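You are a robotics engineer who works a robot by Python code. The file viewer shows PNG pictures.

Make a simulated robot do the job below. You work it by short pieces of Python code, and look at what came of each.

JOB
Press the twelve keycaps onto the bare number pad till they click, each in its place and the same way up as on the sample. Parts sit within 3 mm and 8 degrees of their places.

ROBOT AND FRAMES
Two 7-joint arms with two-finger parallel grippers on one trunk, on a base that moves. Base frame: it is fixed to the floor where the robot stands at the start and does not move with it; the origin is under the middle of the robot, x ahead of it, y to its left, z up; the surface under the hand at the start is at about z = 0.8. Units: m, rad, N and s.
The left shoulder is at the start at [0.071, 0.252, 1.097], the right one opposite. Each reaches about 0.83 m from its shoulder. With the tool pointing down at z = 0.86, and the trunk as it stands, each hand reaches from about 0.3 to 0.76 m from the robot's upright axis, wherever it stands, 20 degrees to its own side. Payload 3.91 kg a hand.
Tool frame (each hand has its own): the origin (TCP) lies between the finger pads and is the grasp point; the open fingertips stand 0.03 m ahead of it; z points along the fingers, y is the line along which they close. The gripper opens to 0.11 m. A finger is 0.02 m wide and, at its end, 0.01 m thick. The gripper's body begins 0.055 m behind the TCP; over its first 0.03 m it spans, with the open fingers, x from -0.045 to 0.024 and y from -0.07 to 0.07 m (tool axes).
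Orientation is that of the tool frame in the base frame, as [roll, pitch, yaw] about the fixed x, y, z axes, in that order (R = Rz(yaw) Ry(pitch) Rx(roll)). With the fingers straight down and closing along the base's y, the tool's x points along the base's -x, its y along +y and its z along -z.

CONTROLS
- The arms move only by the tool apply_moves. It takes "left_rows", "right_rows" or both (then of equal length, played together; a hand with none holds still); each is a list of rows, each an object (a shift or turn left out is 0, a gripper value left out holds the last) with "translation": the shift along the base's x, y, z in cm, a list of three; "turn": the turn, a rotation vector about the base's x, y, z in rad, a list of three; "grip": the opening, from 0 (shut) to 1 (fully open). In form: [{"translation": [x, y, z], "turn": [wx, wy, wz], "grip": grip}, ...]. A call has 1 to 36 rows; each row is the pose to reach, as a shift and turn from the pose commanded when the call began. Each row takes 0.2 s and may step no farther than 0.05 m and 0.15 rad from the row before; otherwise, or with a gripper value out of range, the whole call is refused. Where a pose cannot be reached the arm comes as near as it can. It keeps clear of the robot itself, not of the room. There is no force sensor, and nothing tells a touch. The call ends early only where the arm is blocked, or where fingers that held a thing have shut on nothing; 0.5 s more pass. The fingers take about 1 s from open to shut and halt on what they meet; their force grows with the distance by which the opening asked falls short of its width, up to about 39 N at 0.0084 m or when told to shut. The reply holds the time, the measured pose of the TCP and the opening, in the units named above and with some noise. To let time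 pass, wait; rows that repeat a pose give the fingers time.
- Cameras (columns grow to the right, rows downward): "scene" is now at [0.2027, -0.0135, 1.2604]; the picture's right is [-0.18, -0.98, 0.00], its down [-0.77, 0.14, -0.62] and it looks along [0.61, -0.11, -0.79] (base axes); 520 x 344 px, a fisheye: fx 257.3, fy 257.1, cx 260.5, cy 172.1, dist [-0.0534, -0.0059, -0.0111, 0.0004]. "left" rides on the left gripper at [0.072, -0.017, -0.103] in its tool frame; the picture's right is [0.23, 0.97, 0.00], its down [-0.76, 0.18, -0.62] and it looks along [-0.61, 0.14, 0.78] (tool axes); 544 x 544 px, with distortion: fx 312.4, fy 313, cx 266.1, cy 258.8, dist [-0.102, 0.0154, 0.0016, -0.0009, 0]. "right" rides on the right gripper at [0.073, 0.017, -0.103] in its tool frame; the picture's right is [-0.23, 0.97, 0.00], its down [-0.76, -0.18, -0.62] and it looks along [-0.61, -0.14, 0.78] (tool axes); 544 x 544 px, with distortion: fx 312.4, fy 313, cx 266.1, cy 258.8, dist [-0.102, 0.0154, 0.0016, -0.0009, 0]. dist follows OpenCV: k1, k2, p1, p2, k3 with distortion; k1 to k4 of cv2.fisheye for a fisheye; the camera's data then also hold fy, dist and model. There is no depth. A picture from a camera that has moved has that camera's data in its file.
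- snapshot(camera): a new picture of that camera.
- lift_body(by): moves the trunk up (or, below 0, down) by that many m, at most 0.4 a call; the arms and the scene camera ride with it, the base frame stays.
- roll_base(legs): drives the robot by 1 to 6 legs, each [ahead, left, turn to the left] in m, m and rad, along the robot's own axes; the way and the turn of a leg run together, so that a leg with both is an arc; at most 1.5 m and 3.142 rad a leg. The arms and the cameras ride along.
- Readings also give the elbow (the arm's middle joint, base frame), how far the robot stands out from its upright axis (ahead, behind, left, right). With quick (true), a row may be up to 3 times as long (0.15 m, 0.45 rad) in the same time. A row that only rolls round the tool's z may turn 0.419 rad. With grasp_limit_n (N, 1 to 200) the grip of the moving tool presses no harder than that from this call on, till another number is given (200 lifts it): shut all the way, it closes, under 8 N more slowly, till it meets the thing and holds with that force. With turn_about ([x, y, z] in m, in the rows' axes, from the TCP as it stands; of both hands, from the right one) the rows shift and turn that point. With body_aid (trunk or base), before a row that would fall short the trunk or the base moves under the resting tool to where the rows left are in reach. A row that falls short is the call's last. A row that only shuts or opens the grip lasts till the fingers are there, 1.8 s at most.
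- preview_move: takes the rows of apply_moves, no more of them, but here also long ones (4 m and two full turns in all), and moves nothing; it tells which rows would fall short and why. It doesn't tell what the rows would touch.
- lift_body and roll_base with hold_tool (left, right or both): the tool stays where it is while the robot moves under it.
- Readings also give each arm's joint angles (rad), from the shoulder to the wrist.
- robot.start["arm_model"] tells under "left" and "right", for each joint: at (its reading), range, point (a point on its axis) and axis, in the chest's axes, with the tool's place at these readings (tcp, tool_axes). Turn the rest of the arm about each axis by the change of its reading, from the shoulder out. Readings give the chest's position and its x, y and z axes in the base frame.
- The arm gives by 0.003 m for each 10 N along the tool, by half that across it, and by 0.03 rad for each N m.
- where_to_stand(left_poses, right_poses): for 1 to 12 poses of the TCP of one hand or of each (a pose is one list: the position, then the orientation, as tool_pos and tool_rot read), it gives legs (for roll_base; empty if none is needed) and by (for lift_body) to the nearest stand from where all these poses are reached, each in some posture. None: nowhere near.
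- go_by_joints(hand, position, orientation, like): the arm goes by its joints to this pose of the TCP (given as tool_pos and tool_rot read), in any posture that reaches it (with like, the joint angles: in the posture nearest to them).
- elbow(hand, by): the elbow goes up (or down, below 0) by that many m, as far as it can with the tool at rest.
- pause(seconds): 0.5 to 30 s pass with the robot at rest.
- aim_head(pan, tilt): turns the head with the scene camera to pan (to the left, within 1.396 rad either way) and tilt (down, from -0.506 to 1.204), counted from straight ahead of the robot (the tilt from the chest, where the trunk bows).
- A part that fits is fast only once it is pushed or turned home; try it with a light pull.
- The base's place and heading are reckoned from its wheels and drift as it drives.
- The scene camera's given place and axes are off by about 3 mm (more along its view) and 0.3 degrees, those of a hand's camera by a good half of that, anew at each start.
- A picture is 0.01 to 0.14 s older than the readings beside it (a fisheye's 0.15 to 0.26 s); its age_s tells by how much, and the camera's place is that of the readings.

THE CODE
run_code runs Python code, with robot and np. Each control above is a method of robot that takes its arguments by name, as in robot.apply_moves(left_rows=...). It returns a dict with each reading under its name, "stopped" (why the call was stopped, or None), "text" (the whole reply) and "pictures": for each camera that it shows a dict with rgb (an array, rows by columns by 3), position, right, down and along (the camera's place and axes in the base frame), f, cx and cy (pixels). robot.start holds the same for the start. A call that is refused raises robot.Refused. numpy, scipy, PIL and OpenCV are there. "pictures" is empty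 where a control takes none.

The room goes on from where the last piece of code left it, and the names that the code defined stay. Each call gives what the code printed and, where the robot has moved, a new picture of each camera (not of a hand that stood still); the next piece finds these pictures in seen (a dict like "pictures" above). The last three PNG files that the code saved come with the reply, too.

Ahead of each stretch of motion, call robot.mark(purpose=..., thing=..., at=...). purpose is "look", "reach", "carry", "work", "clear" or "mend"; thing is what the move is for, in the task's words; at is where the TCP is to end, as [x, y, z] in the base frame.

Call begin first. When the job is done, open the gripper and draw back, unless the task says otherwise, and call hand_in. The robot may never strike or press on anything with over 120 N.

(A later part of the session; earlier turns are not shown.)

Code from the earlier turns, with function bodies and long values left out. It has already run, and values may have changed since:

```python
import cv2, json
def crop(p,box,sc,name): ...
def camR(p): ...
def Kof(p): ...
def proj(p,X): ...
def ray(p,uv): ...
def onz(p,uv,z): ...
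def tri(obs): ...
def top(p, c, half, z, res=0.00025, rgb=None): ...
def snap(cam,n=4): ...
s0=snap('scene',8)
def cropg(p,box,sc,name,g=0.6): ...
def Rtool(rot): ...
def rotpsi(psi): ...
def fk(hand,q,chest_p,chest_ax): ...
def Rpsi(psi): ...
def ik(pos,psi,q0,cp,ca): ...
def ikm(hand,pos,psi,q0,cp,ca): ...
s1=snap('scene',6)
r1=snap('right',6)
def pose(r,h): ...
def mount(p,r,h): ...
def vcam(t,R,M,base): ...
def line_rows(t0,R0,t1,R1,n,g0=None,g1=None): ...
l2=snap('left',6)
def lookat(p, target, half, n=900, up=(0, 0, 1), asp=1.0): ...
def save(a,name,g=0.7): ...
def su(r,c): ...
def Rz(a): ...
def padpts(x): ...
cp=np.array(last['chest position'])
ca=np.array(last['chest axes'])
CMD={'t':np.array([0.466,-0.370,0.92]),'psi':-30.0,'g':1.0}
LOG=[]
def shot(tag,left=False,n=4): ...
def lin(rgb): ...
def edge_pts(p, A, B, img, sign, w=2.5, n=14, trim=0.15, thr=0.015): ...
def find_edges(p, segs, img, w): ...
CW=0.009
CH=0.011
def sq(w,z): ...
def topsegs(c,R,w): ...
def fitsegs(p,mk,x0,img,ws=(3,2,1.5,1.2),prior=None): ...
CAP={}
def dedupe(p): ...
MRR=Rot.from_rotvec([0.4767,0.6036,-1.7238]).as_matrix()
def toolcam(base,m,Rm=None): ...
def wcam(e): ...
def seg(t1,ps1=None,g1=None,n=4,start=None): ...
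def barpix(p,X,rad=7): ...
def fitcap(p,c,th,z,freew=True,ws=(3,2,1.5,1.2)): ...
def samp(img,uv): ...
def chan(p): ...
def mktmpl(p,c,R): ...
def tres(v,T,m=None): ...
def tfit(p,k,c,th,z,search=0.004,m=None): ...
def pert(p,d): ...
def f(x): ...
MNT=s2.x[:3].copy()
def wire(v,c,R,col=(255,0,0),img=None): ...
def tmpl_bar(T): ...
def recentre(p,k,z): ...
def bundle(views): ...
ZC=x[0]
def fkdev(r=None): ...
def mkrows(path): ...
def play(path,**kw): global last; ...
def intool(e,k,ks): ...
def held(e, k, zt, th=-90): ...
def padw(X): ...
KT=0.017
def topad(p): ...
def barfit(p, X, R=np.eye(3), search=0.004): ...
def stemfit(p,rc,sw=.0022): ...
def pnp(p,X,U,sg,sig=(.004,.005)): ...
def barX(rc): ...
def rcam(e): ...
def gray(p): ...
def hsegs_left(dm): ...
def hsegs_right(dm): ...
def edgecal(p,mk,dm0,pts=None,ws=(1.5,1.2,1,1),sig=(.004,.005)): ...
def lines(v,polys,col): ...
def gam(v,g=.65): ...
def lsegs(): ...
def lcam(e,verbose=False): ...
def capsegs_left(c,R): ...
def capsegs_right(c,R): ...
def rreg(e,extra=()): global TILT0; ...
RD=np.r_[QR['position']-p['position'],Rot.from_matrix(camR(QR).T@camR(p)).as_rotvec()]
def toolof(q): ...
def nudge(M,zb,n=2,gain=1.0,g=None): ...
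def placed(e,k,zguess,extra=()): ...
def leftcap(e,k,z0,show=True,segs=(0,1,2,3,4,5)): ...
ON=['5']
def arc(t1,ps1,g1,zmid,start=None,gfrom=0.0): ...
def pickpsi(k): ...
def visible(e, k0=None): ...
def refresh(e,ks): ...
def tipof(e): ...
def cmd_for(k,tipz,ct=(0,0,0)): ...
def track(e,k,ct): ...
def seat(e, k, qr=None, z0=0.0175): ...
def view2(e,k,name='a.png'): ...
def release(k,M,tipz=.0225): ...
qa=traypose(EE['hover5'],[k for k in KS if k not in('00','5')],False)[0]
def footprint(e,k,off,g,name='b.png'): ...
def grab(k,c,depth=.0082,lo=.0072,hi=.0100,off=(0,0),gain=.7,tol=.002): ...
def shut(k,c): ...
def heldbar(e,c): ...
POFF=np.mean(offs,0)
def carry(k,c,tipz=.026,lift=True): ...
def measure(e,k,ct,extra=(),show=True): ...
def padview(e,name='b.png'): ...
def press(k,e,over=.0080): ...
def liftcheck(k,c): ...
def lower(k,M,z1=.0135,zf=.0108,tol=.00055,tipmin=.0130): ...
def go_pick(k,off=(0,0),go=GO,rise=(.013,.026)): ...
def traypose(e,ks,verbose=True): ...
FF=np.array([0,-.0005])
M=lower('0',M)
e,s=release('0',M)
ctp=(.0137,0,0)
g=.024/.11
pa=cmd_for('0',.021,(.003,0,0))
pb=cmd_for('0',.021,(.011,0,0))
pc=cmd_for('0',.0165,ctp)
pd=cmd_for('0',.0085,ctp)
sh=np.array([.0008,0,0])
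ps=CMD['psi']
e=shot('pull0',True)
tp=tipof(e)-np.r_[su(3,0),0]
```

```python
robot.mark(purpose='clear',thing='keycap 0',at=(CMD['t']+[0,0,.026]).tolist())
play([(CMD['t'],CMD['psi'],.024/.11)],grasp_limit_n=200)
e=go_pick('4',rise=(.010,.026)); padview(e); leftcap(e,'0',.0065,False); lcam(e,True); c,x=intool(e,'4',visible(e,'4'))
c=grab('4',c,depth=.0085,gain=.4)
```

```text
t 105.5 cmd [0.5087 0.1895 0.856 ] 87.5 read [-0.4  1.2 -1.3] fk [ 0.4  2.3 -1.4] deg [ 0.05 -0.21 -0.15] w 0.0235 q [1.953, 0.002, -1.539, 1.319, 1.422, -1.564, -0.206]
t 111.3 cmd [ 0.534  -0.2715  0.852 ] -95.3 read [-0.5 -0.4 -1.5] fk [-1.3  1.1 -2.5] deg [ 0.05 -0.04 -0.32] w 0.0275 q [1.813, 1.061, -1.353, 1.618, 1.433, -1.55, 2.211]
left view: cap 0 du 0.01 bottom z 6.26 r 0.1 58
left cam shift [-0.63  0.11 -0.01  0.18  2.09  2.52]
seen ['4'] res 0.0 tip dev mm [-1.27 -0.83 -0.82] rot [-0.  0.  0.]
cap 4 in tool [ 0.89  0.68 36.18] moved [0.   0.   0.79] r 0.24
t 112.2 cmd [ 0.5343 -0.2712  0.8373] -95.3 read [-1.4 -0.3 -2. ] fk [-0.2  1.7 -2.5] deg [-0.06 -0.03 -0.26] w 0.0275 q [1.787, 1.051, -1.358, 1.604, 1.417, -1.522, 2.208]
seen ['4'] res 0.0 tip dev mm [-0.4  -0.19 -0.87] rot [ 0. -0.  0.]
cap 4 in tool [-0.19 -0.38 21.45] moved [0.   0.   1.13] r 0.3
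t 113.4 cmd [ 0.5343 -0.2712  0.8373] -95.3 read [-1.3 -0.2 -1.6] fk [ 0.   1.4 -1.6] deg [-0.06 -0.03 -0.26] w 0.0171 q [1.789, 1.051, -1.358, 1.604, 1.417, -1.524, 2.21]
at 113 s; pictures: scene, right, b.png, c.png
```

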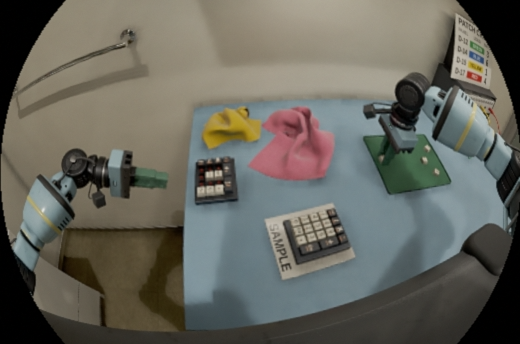

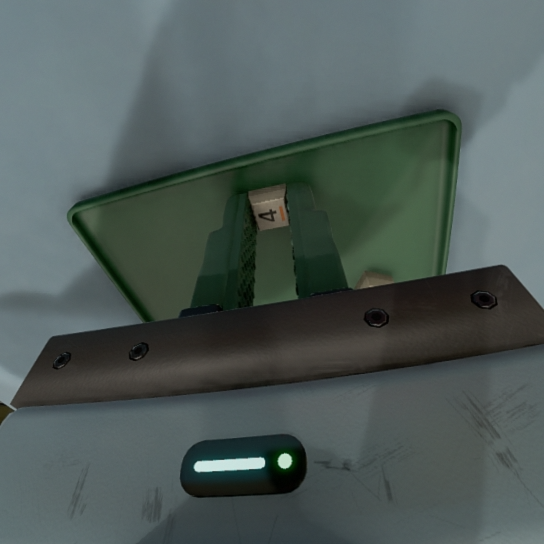

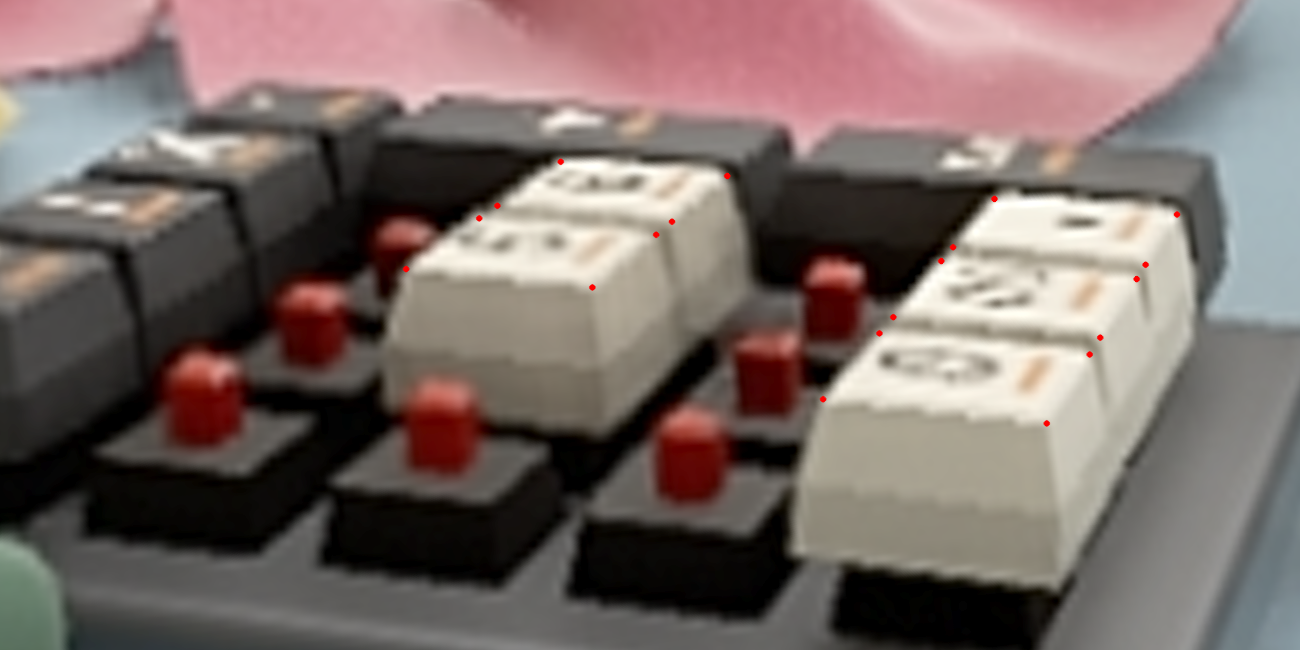

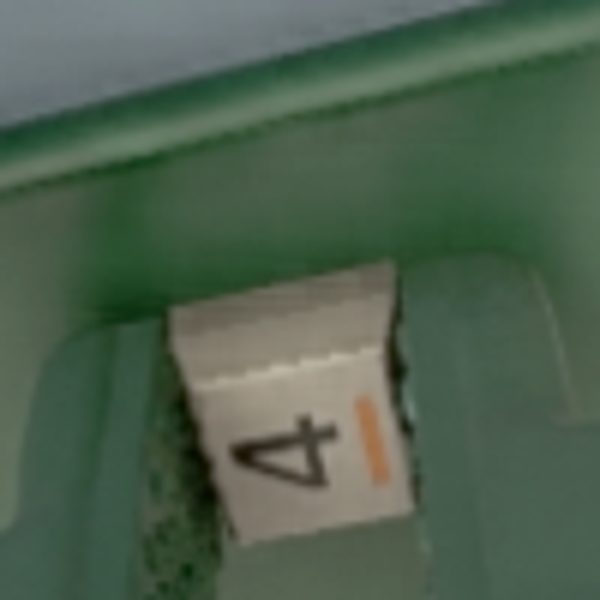

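```python
POFF=POFF+[.0002,0,0]
def lower(k,M,z1=.0135,zf=.0108,tol=.00072,tipmin=.0130):
    ct=M['ct']; play(nudge(dict(M,err=M['err']+FF),z1,3,gain=.6)); e=shot('low'+k); M=track(e,k,ct)
    for i in range(3):
        if np.abs(M['err']).max()<tol: break
        play(nudge(M,max(M['bot']-.0006,z1-.001),1,gain=.6)); e=shot('low'+k); M=track(e,k,ct)
    assert np.abs(M['err']).max()<tol and M['slip']<.5
    zf=max(zf,tipmin-(M['tip'][2]-M['bot']))
    play(nudge(M,zf,2,gain=.5)); e=shot('on'+k); M=track(e,k,ct)
    assert np.abs(M['err']).max()<.0009 and M['slip']<.5
    return M
e,M=carry('4',c)
assert np.abs(M['err']).max()<.002 and abs(M['ct'][2]-c[2])<.0012
M=lower('4',M); e,s=release('4',M); leftcap(e,'4',.0075,False)
if s[2] and s[0]<2.2 and abs(s[1])<.6:
    try: e,tp=press('4',e)
    finally: leftcap(LOG[-1],'4',.0065,False)
```

```text
t 119.2 cmd [0.5452 0.1732 0.8725] 87.4 read [-0.8  0.4 -2.6] fk [-1.   1.8 -2. ] deg [-0.17 -0.03  0.13] w 0.0171 q [1.979, 0.005, -1.51, 1.204, 1.438, -1.587, -0.335]
bars 5 res 0.08 bar [ 7.5  1.7 41. ] | left segs [-0.19, -0.29, -0.2, -0.16, 0.19, 0.31] bar res [-0.07  0.04]
cap 4 err u,v [-1.47 -0.23] bottom z 22.99 tip z 25.64 in tool [-0.38 -0.29 21.65] rot [ 0.2  -0.21  0.22]
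t 120.2 cmd [0.5461 0.1736 0.863 ] 87.5 read [-1.1  0.3 -1.2] fk [-0.8  2.3 -2. ] deg [-0.18 -0.14  0.02] w 0.0171 q [1.963, 0.0, -1.515, 1.189, 1.428, -1.574, -0.342]
cap 4 err u,v [0.36 0.04] bottom 14.04 tip 16.69 slip px [ 0.08 -0.03] rot [ 0.2  -0.31  0.14] bars 5 0.08
t 120.8 cmd [0.5459 0.1736 0.8598] 87.5 read [-0.7  1.2  0.2] fk [-1.2  2.7 -1.9] deg [-0.18 -0.14  0.02] w 0.0171 q [1.958, 0.0, -1.518, 1.192, 1.422, -1.569, -0.339]
cap 4 err u,v [-0.6   0.34] bottom 10.91 tip 13.57 slip px [ 0.06 -0.03] rot [ 0.2  -0.31  0.12] bars 5 0.09
t 121.9 cmd [0.5459 0.1736 0.8687] 87.5 read [-1.8  0.6 -1.2] fk [-0.9  2.3 -2. ] deg [-0.18 -0.14  0.02] w 0.0222 q [1.97, 0.002, -1.508, 1.197, 1.429, -1.583, -0.337]
rests above home by, du, ok (np.float64(1.05), np.float64(-0.14), True)
left view: cap 4 du -0.12 bottom z 7.49 r 0.1 84
t 123.8 cmd [0.5466 0.1736 0.856 ] 87.5 read [-1.7  1.1  6.1] fk [-0.2  3.4  5.2] deg [-0.08 -0.43 -0.04] w 0.0 q [1.96, -0.002, -1.51, 1.189, 1.417, -1.574, -0.342]
tip on cap [ 2.73  2.38 11.45]
left view: cap 4 du 0.08 bottom z 6.06 r 0.1 68
Traceback (most recent call last):
  File "code68", line 16, in <module>
    try: e,tp=press('4',e)
              ~~~~~^^^^^^^
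  File "code59", line 9, in press
    assert abs(tp[2]-KT)<.0004 and np.abs(tp[:2]).max()<.0014
           ^^^^^^^^^^^^^^^^^^^^^^^^^^^^^^^^^^^^^^^^^^^^^^^^^^
AssertionError
at 124 s; pictures: scene, right, b.png, a.png
```

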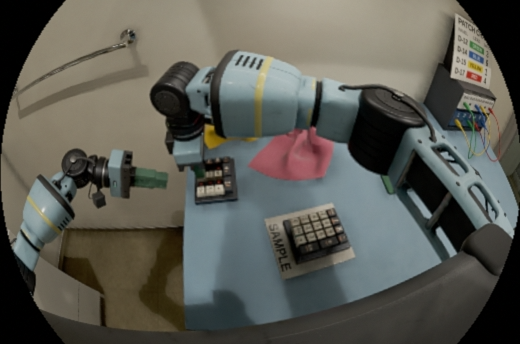

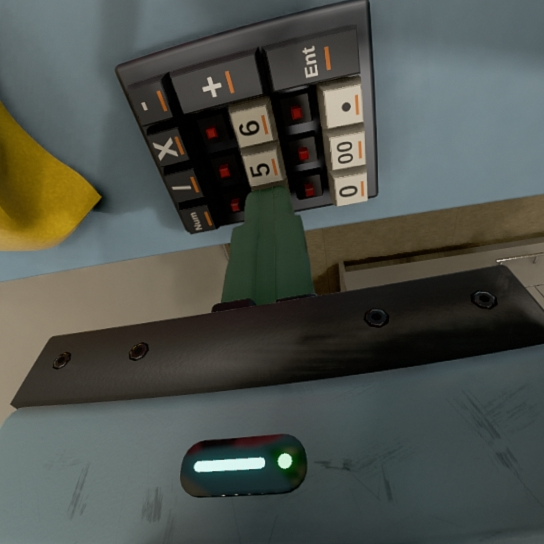

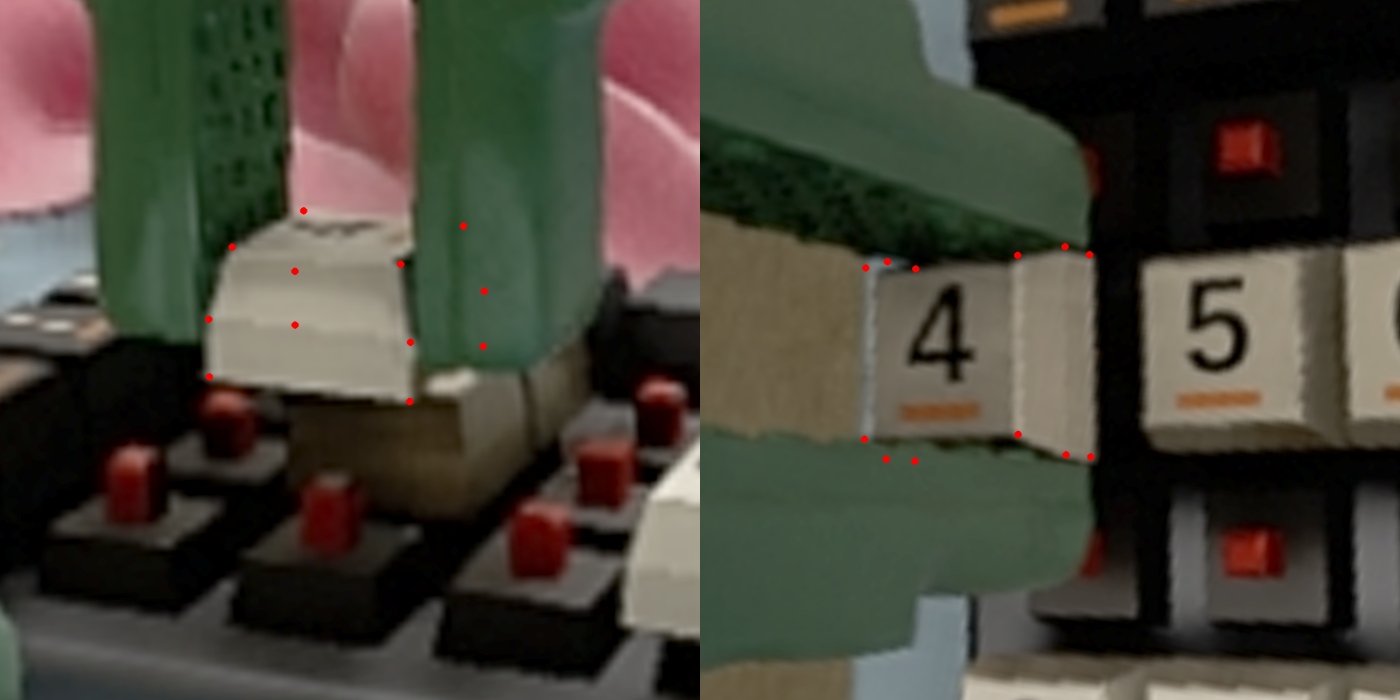

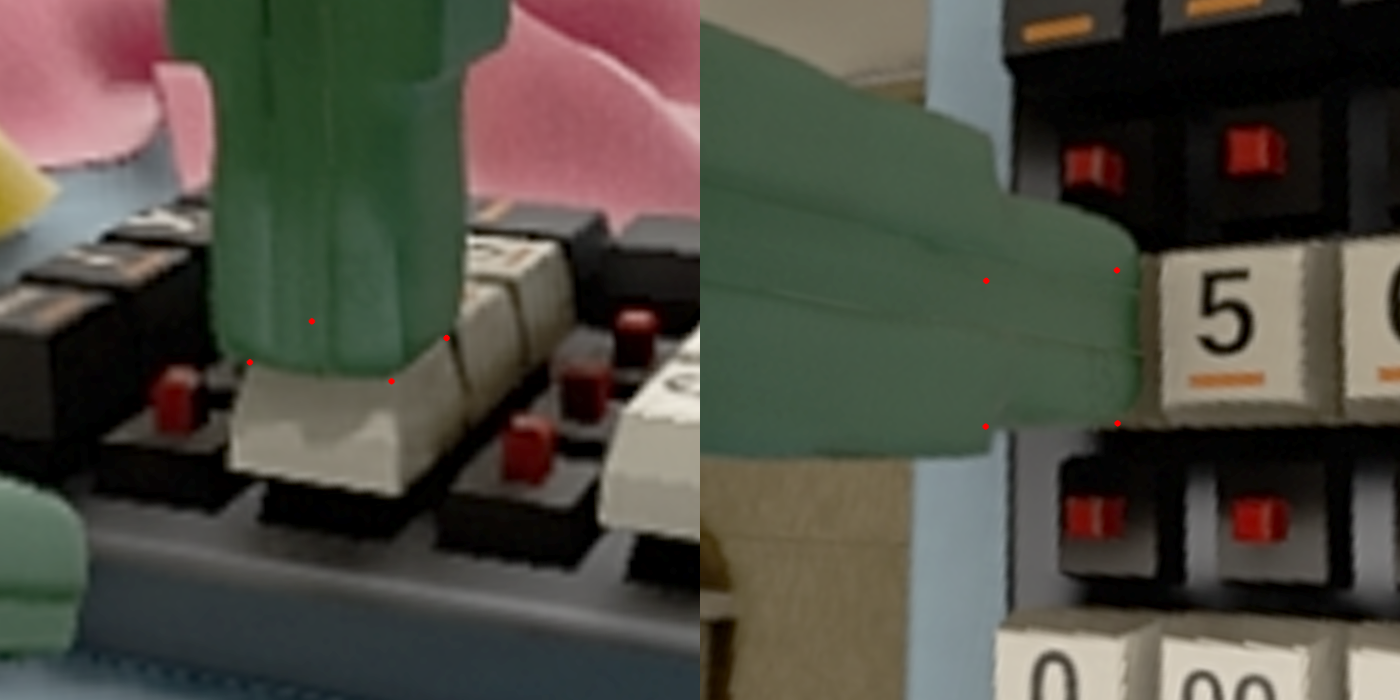

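```python
def rcam(e):
    t=e['t'].copy(); zf=fk('right',e['read']['right_joint angles'],cp,ca)[0][2]+.0015
    if zf-t[2]>.002: t[2]=zf
    return topad(vcam(t,Rtool(e['read']['right_tool_rot']),(MNT,MRR),e['p']))
RD[:3]=[.0028,-.0022,0]
e=LOG[-1]; print(rreg(e)[1:],(tipof(e)-np.r_[su(1,0),0])*1e3,{k:seat(e,k) for k in ON})
assert abs(tipof(e)[2]-KT)<.0004
ON.append('4')
e=go_pick('9'); padview(e); leftcap(e,'4',.0065,False); c,x=intool(e,'9',visible(e,'9'))
c=grab('9',c,depth=.0080,gain=.4)
```

```text
(5, np.float64(0.07621539830847723)) [ 0.54234933 -0.07288267 17.26473278] {'5': (np.float64(-0.11), np.float64(0.02), True), '6': (np.float64(0.04), np.float64(0.03), True), '.': (np.float64(0.33), np.float64(0.05), True), '00': (np.float64(0.17), np.float64(-0.02), True), '0': (np.float64(0.27), np.float64(0.01), True)}
t 128.8 cmd [ 0.554  -0.3815  0.852 ] -52.1 read [0.6 0.6 1.1] fk [ 0.3  2.1 -1.5] deg [-0.07 -0.1   0.06] w 0.0279 q [1.869, 1.096, -1.403, 1.297, 1.482, -1.51, 1.107]
left view: cap 4 du 0.08 bottom z 6.19 r 0.1 62
seen ['2', '9', '7', '8'] res 0.3 tip dev mm [-0.26  0.63 -0.45] rot [-0.    0.02 -0.18]
cap 9 in tool [-0.36 -0.57 36.55] moved [ 0.01 -0.01 -0.6 ] r 0.33
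t 129.8 cmd [ 0.5539 -0.3818  0.8374] -52.1 read [ 0.5  1.5 -0. ] fk [-0.4  1.6 -1.6] deg [-0.02 -0.06  0.06] w 0.0279 q [1.841, 1.091, -1.405, 1.288, 1.475, -1.482, 1.1]
seen ['2', '9', '7', '8'] res 0.8 tip dev mm [-0.42  0.38 -0.3 ] rot [ 0.02  0.03 -0.06]
cap 9 in tool [-0.14 -0.03 22.15] moved [ 0.05  0.   -1.54] r 0.36
t 131.0 cmd [ 0.5539 -0.3818  0.8374] -52.1 read [ 0.4  1.6 -0.2] fk [ 0.   1.7 -1.6] deg [-0.02 -0.06  0.06] w 0.0173 q [1.841, 1.091, -1.405, 1.288, 1.475, -1.48, 1.101]
seen ['2', '7', '8'] res 0.2 tip dev mm [-0.46  0.44 -0.52] rot [-0.02  0.04 -0.08]
cap 9 in tool [-0.25 -0.16 21.93] moved [-0.03 -0.11  0.77] r 0.43
at 131 s; pictures: scene, right, b.png, c.png
```

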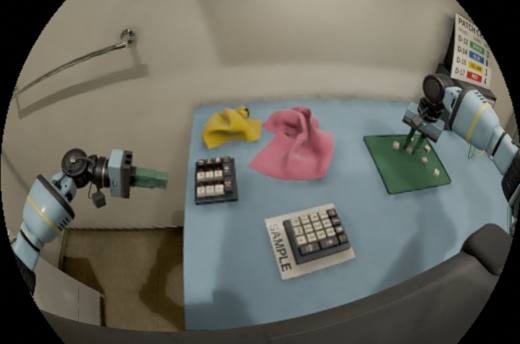

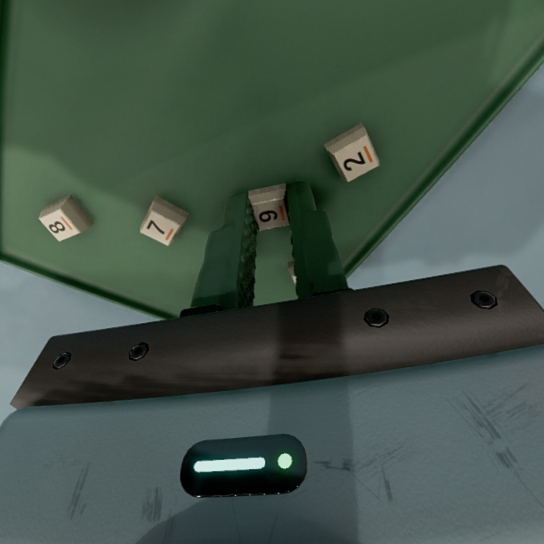

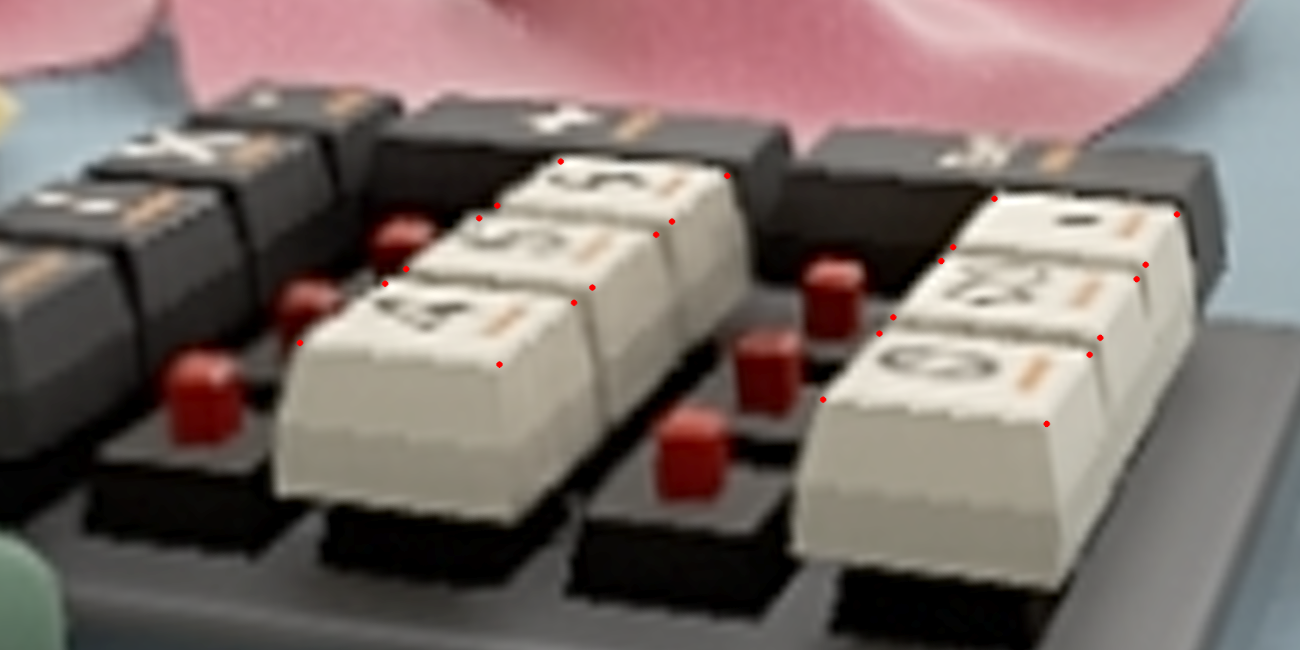

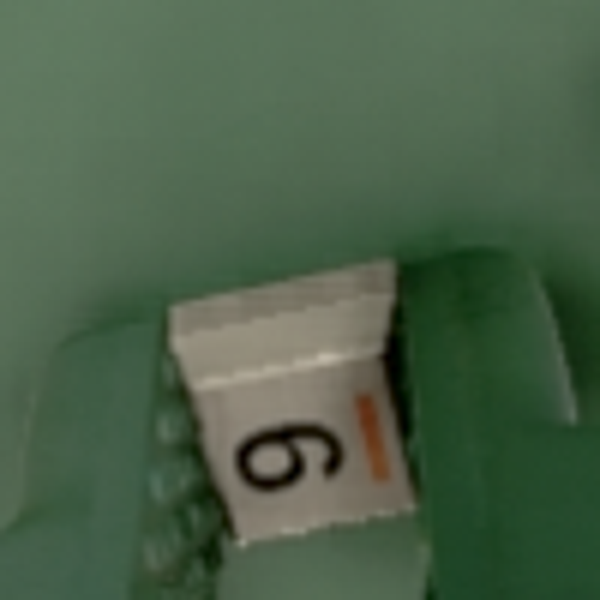

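```python
POFF=POFF+[.0003,0,0]
def lower_b(k,M,tol=.00045,tipz=.0175):
    ct=M['ct']; h=M['tip'][2]-M['bot']; play(nudge(dict(M,err=M['err']+FF),.019-h,3,gain=.6)); e=shot('low'+k); M=track(e,k,ct)
    for i in range(4):
        if np.abs(M['err']).max()<tol and M['tip'][2]<tipz+.0005: break
        play(nudge(M,min(M['bot'],tipz-h),1,gain=.6)); e=shot('low'+k); M=track(e,k,ct)
    return M
e,M=carry('9',c)
assert np.abs(M['err']).max()<.002 and abs(M['ct'][2]-c[2])<.0012
M=lower_b('9',M); e=shot('chk9',True); view2(e,'9')
```

```text
t 135.9 cmd [0.5632 0.1344 0.8725] 87.4 read [-1.   0.7 -2.7] fk [-0.4  1.6 -4.7] deg [-0.05  0.15 -0.04] w 0.0173 q [1.967, 0.091, -1.492, 1.218, 1.435, -1.592, -0.401]
bars 3 res 0.04 bar [ 7.5  1.6 44. ] | left segs [-0.11, -0.3, -0.2, -0.1, 0.2, 0.24] bar res [-0.16  0.06]
cap 9 err u,v [ 0.15 -0.21] bottom z 21.55 tip z 24.54 in tool [-0.42 -0.3  21.99] rot [ 0.35 -0.04 -0.07]
t 136.7 cmd [0.5631 0.1348 0.867 ] 87.5 read [ 0.3  0.2 -1.4] fk [-0.4  1.8 -3.8] deg [ 0.    0.09 -0.21] w 0.0173 q [1.96, 0.089, -1.496, 1.216, 1.428, -1.585, -0.401]
cap 9 err u,v [0.02 0.01] bottom 17.06 tip 20.04 slip px [ 0.16 -0.01] rot [ 0.4  -0.1  -0.14] bars 3 0.01
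t 137.3 cmd [0.5631 0.1348 0.8644] 87.5 read [-0.2  0.8 -0.4] fk [-0.   2.  -3.1] deg [ 0.    0.09 -0.21] w 0.0173 q [1.957, 0.089, -1.497, 1.216, 1.424, -1.581, -0.403]
cap 9 err u,v [ 0.15 -0.07] bottom 14.81 tip 17.79 slip px [ 0.16 -0.04] rot [ 0.4  -0.1  -0.15] bars 3 0.03
at 137 s; pictures: scene, right, b.png, a.png
```

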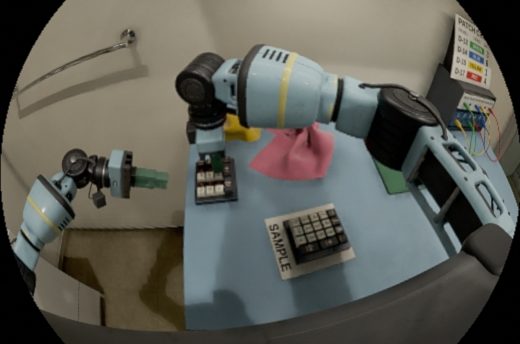

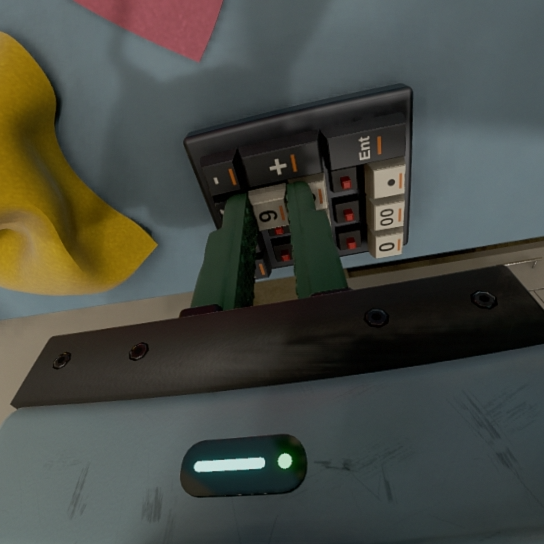

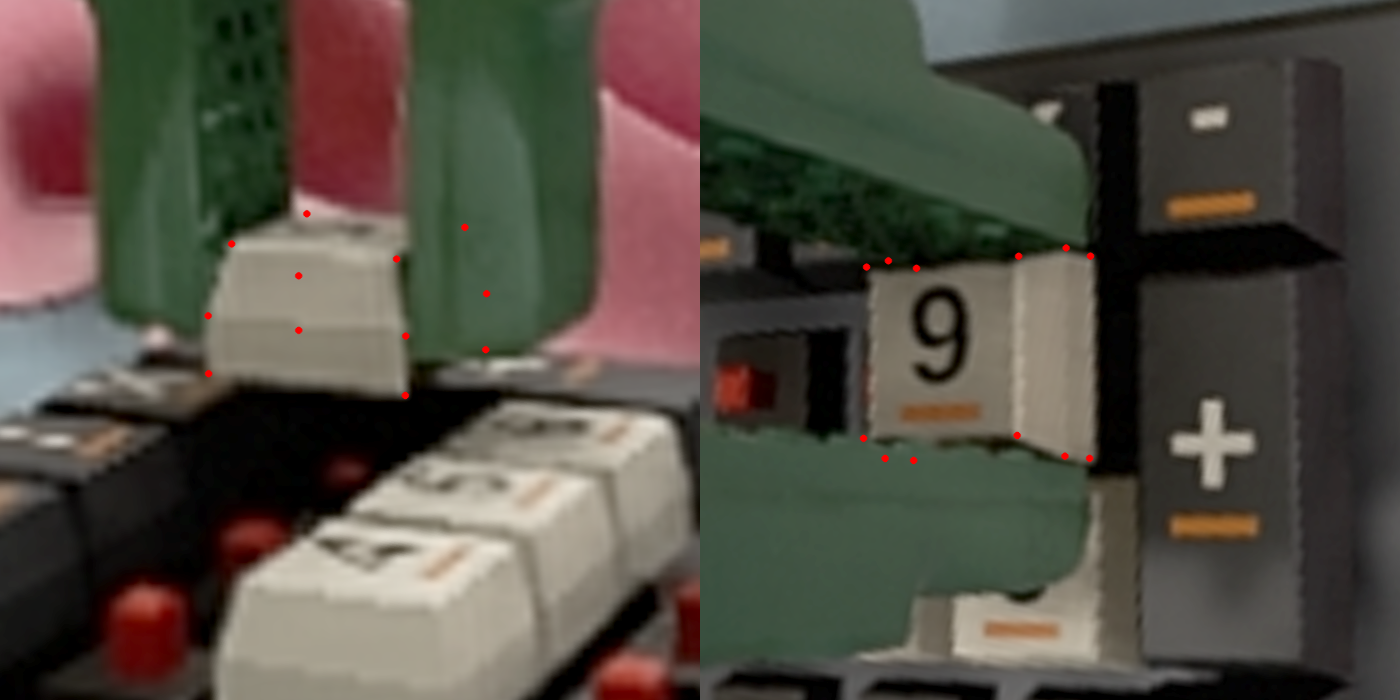

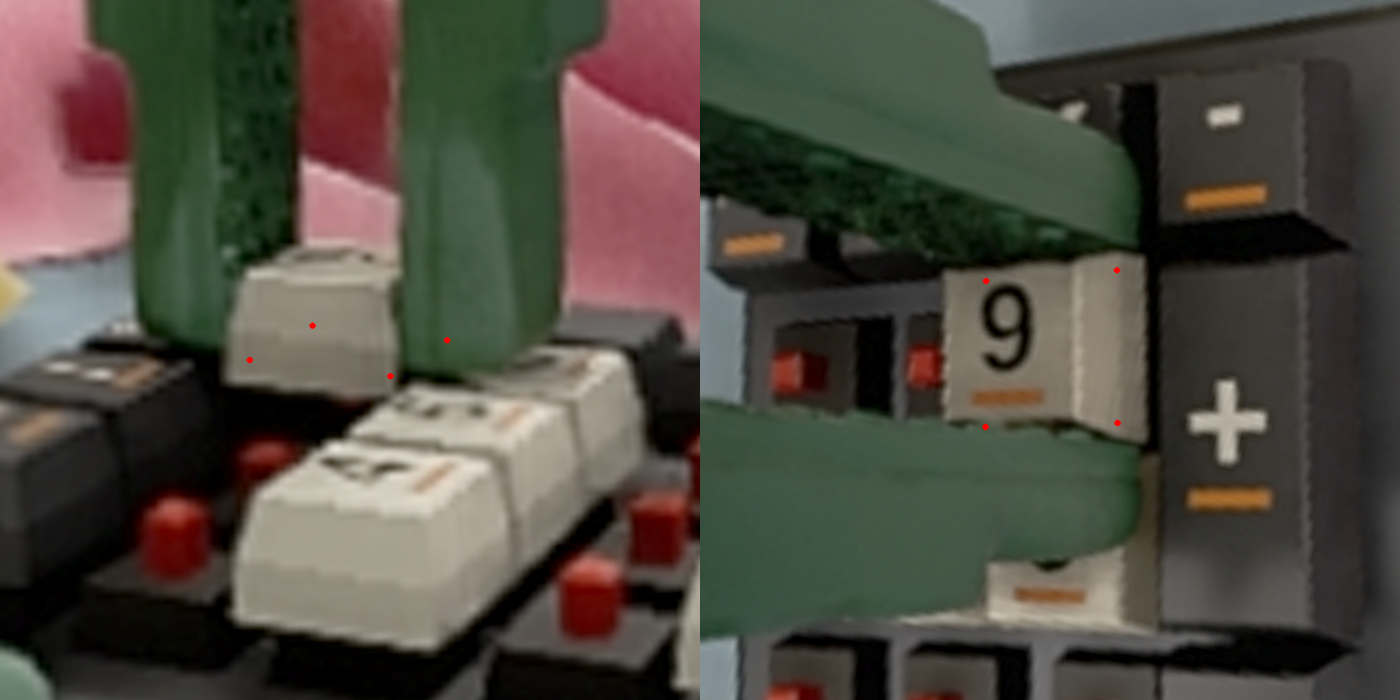

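```python
qx,n,rs=rreg(e,('0','00','.','6')); t,R=toolof(qx); bx=t+R@(M['ct']+[0,0,CH])-np.r_[su(0,2),0]; print(n,rs,bx*1e3)
assert np.abs(bx[:2]).max()<.0005
e,s=release('9',M)
```

```text
7 0.26603340827432476 [ 0.13858988 -0.05614331 14.74981083]
t 138.4 cmd [0.5631 0.1348 0.8691] 87.5 read [0.  0.7 0.5] fk [-0.4  2.3 -3.7] deg [ 0.06  0.09 -0.21] w 0.0222 q [1.962, 0.089, -1.492, 1.218, 1.428, -1.588, -0.401]
rests above home by, du, ok (np.float64(1.5), np.float64(0.04), True)
at 138 s; pictures: scene, right, a.png
```

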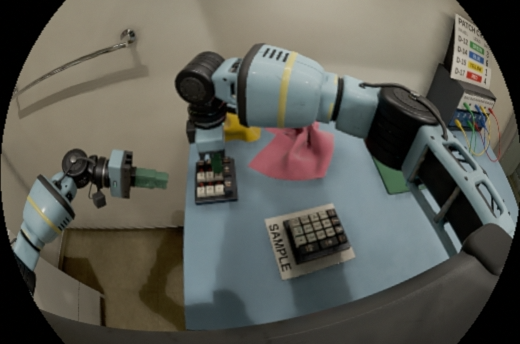

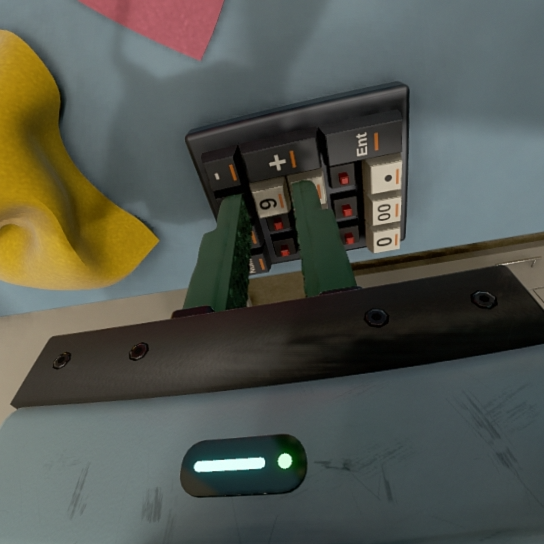

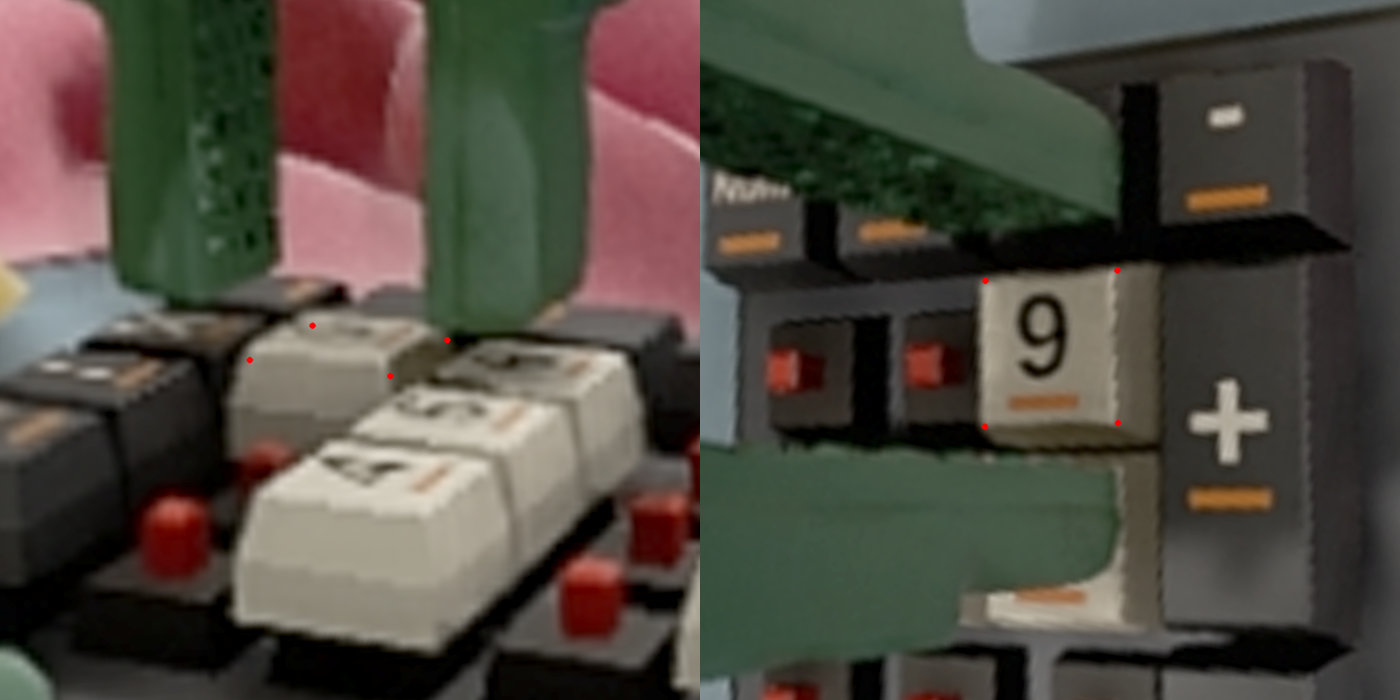

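```python
e,tp=press('9',e)
EE={ee['tag']:ee for ee in LOG}
def footim(q,k,off,g):
    cc=np.r_[CAP[k][:2],ZC-.011]; im=np.ascontiguousarray((255*(top(q,cc,.035,cc[2],.000125)/255.)**.7).astype(np.uint8)); Rt=Rpsi(pickpsi(k))
    px=lambda X:np.c_[279.5-(X[:,1]-cc[1])/.000125,279.5-(X[:,0]-cc[0])/.000125].round().astype(np.int32)
    for s in (-1,1): cv2.polylines(im,[px(cc+(np.array([[.01,s*g/2,0],[-.01,s*g/2,0],[-.01,s*(g/2+.01),0],[.01,s*(g/2+.01),0]])-np.r_[off,0])@Rt.T)],True,(255,255,0),1)
    cv2.polylines(im,[px(cc+sq(CW,0)@Rt.T)],True,(255,0,0),1); return im
q0=traypose(EE['pre0'],['2','4','9','0'],False)[0]; q6=traypose(EE['pre6'],['.','2','6','4','9','7','00','1'],False)[0]
save(np.vstack([np.hstack([footim(qa,'3',(0,0),.0235),footim(q0,'3',(0,0),.0235)]),np.hstack([footim(qa,'1',(0,0),.028),footim(q6,'1',(0,0),.028)])]),'b.png',1)
```

```text
t 139.9 cmd [0.5633 0.135  0.856 ] 87.5 read [ 1.2 -0.5  6.7] fk [1.7 1.2 2.9] deg [-0.06 -0.09 -0.15] w 0.0002 q [1.951, 0.086, -1.494, 1.206, 1.415, -1.581, -0.408]
tip on cap [ 0.78 -0.56 17.14]
at 140 s; pictures: scene, right, a.png, b.png
```

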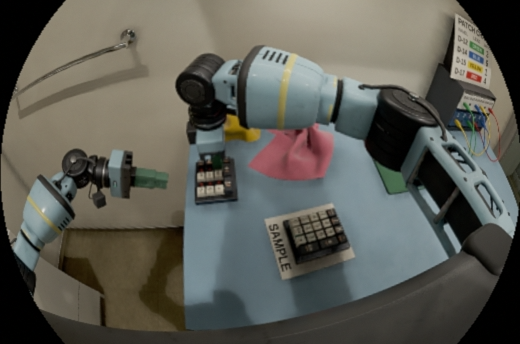

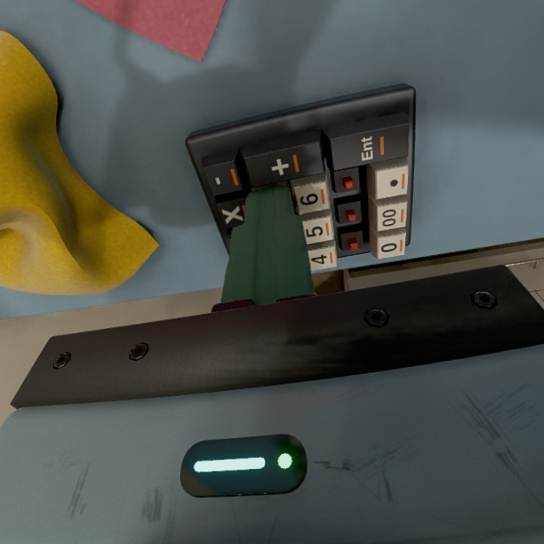

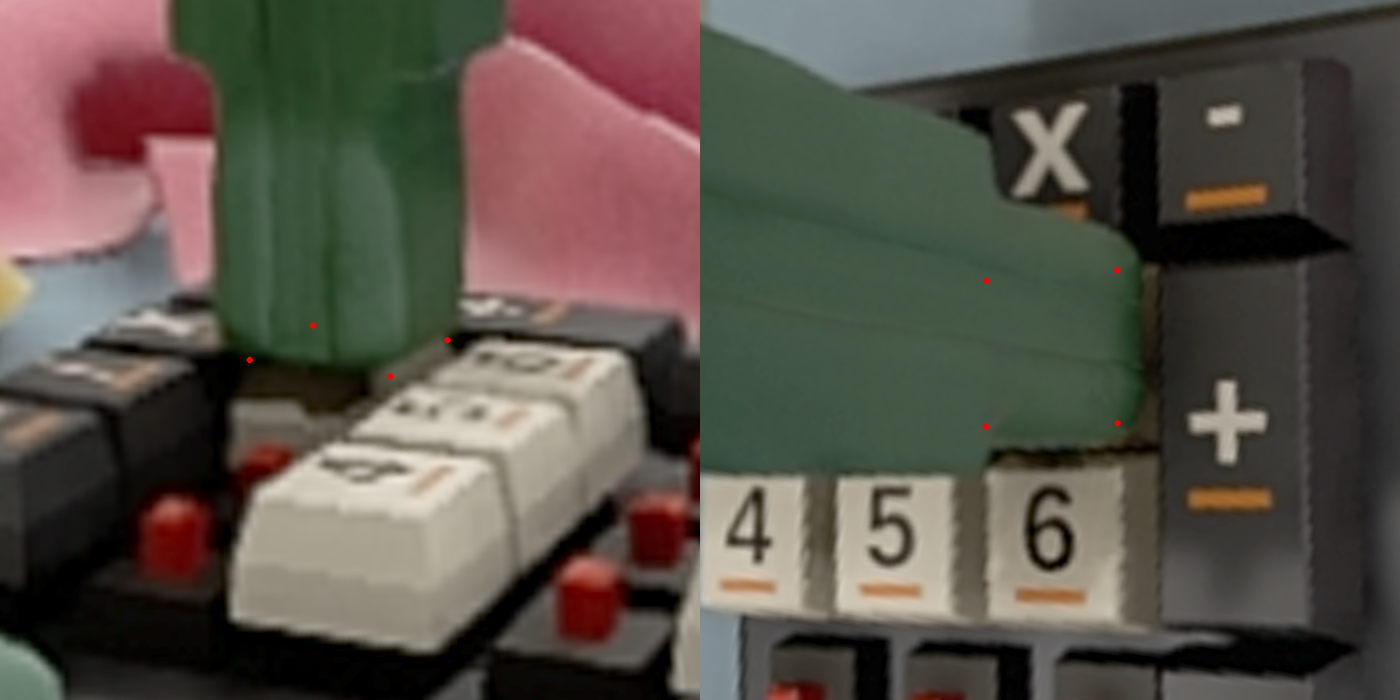

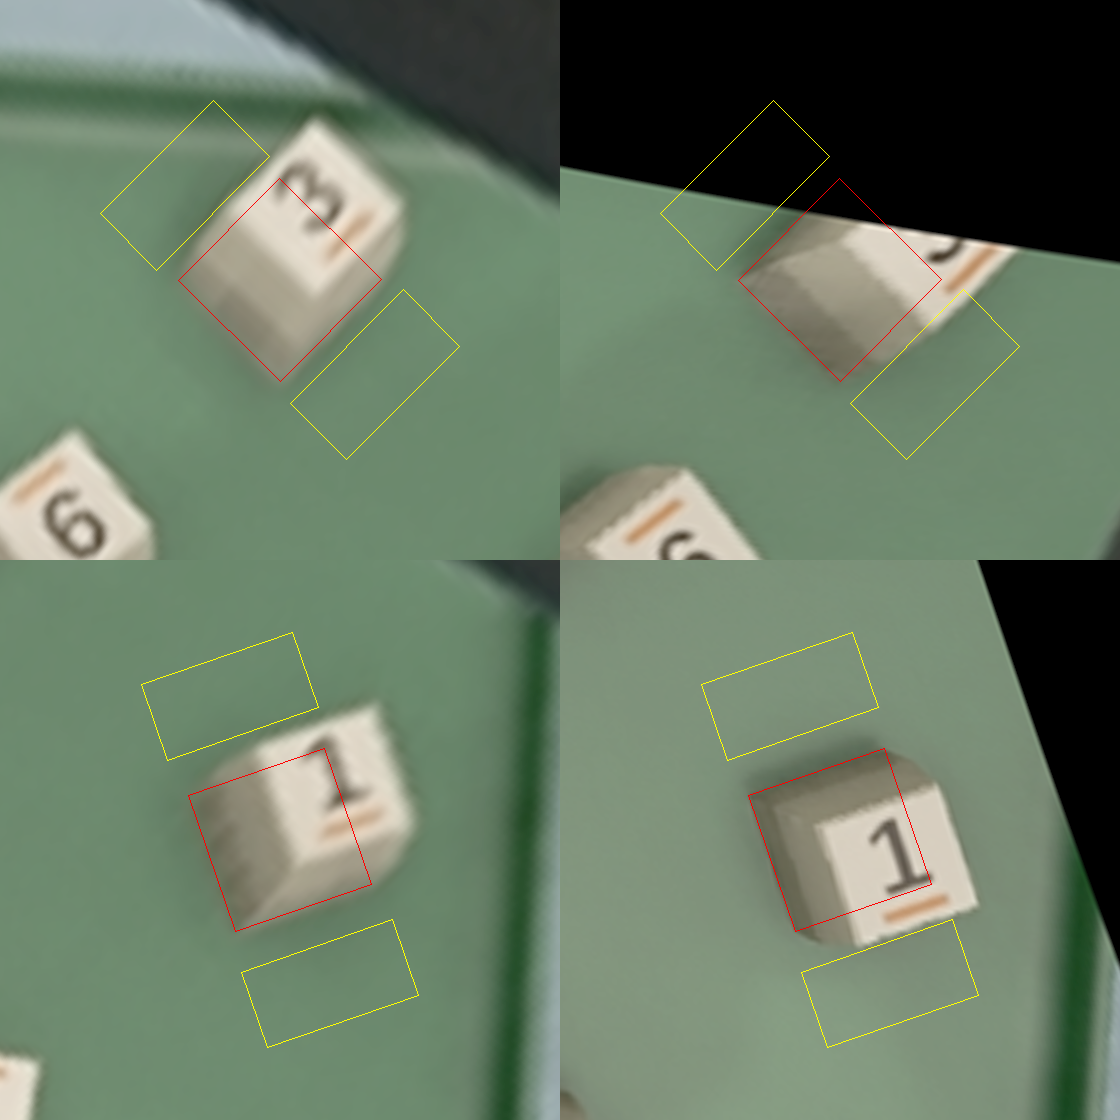

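```python
save(top(r1,(0.6,-0.58),0.25,0.801,0.0005),'a.png',.8)
print('panel base, left cam',onz(l2,[(136,58),(133,108)],0.801).round(3))
print('panel base, scene',onz(s1,[(426,108),(438,126)],0.801).round(3), onz(s0,[(403,102),(424,130),(448,160)],0.801).round(3))
print('panel base, right',onz(r1,[(80,296)],0.801).round(3))
```

```text
panel base, left cam [[ 0.637 -0.702  0.801]
 [ 0.801 -0.776  0.801]]
panel base, scene [[ 0.751 -0.623  0.801]
 [ 0.652 -0.608  0.801]] [[ 0.784 -0.643  0.801]
 [ 0.636 -0.638  0.801]
 [ 0.502 -0.656  0.801]]
panel base, right [[ 0.628 -0.612  0.801]]
at 140 s; pictures: a.png
```

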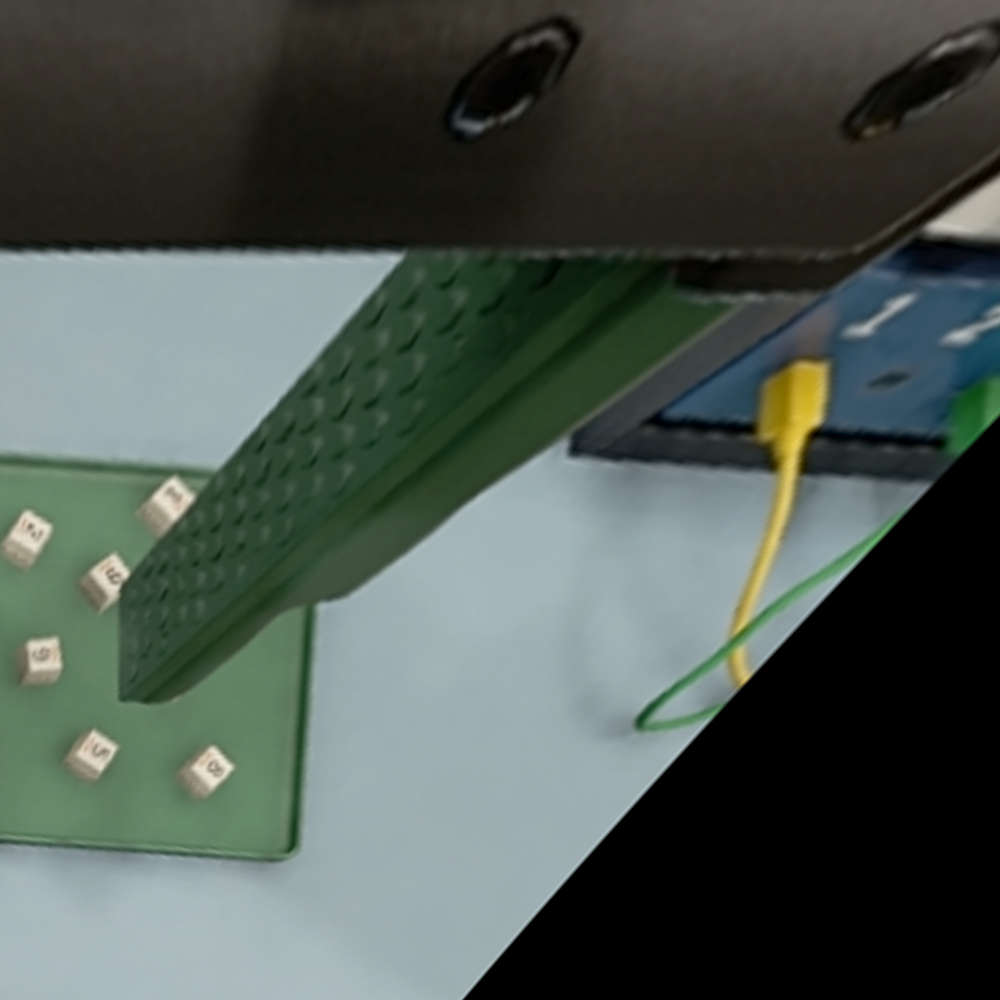

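```python
OFF=np.array([.0088,-.0006])
e=go_pick('3',OFF,.0235/.11); padview(e,'a.png'); c,x=intool(e,'3',visible(e,'3')); footprint(e,'3',OFF,.0235)
```

```text
t 143.7 cmd [ 0.5846 -0.4056  0.852 ] 135.1 read [-2.7  0.   0.7] fk [-1.9  2.5 -1.5] deg [ 0.23 -0.23 -0.12] w 0.024 q [1.904, 1.0, -1.424, 1.061, 1.492, -1.506, -2.299]
seen ['3', '1', '7'] res 0.7 tip dev mm [-2.61  0.55  0.45] rot [ 0.04  0.09 -0.13]
cap 3 in tool [10.7  -1.72 37.44] moved [0.02 0.   0.29] r 0.45
at 144 s; pictures: scene, right, a.png, b.png
```

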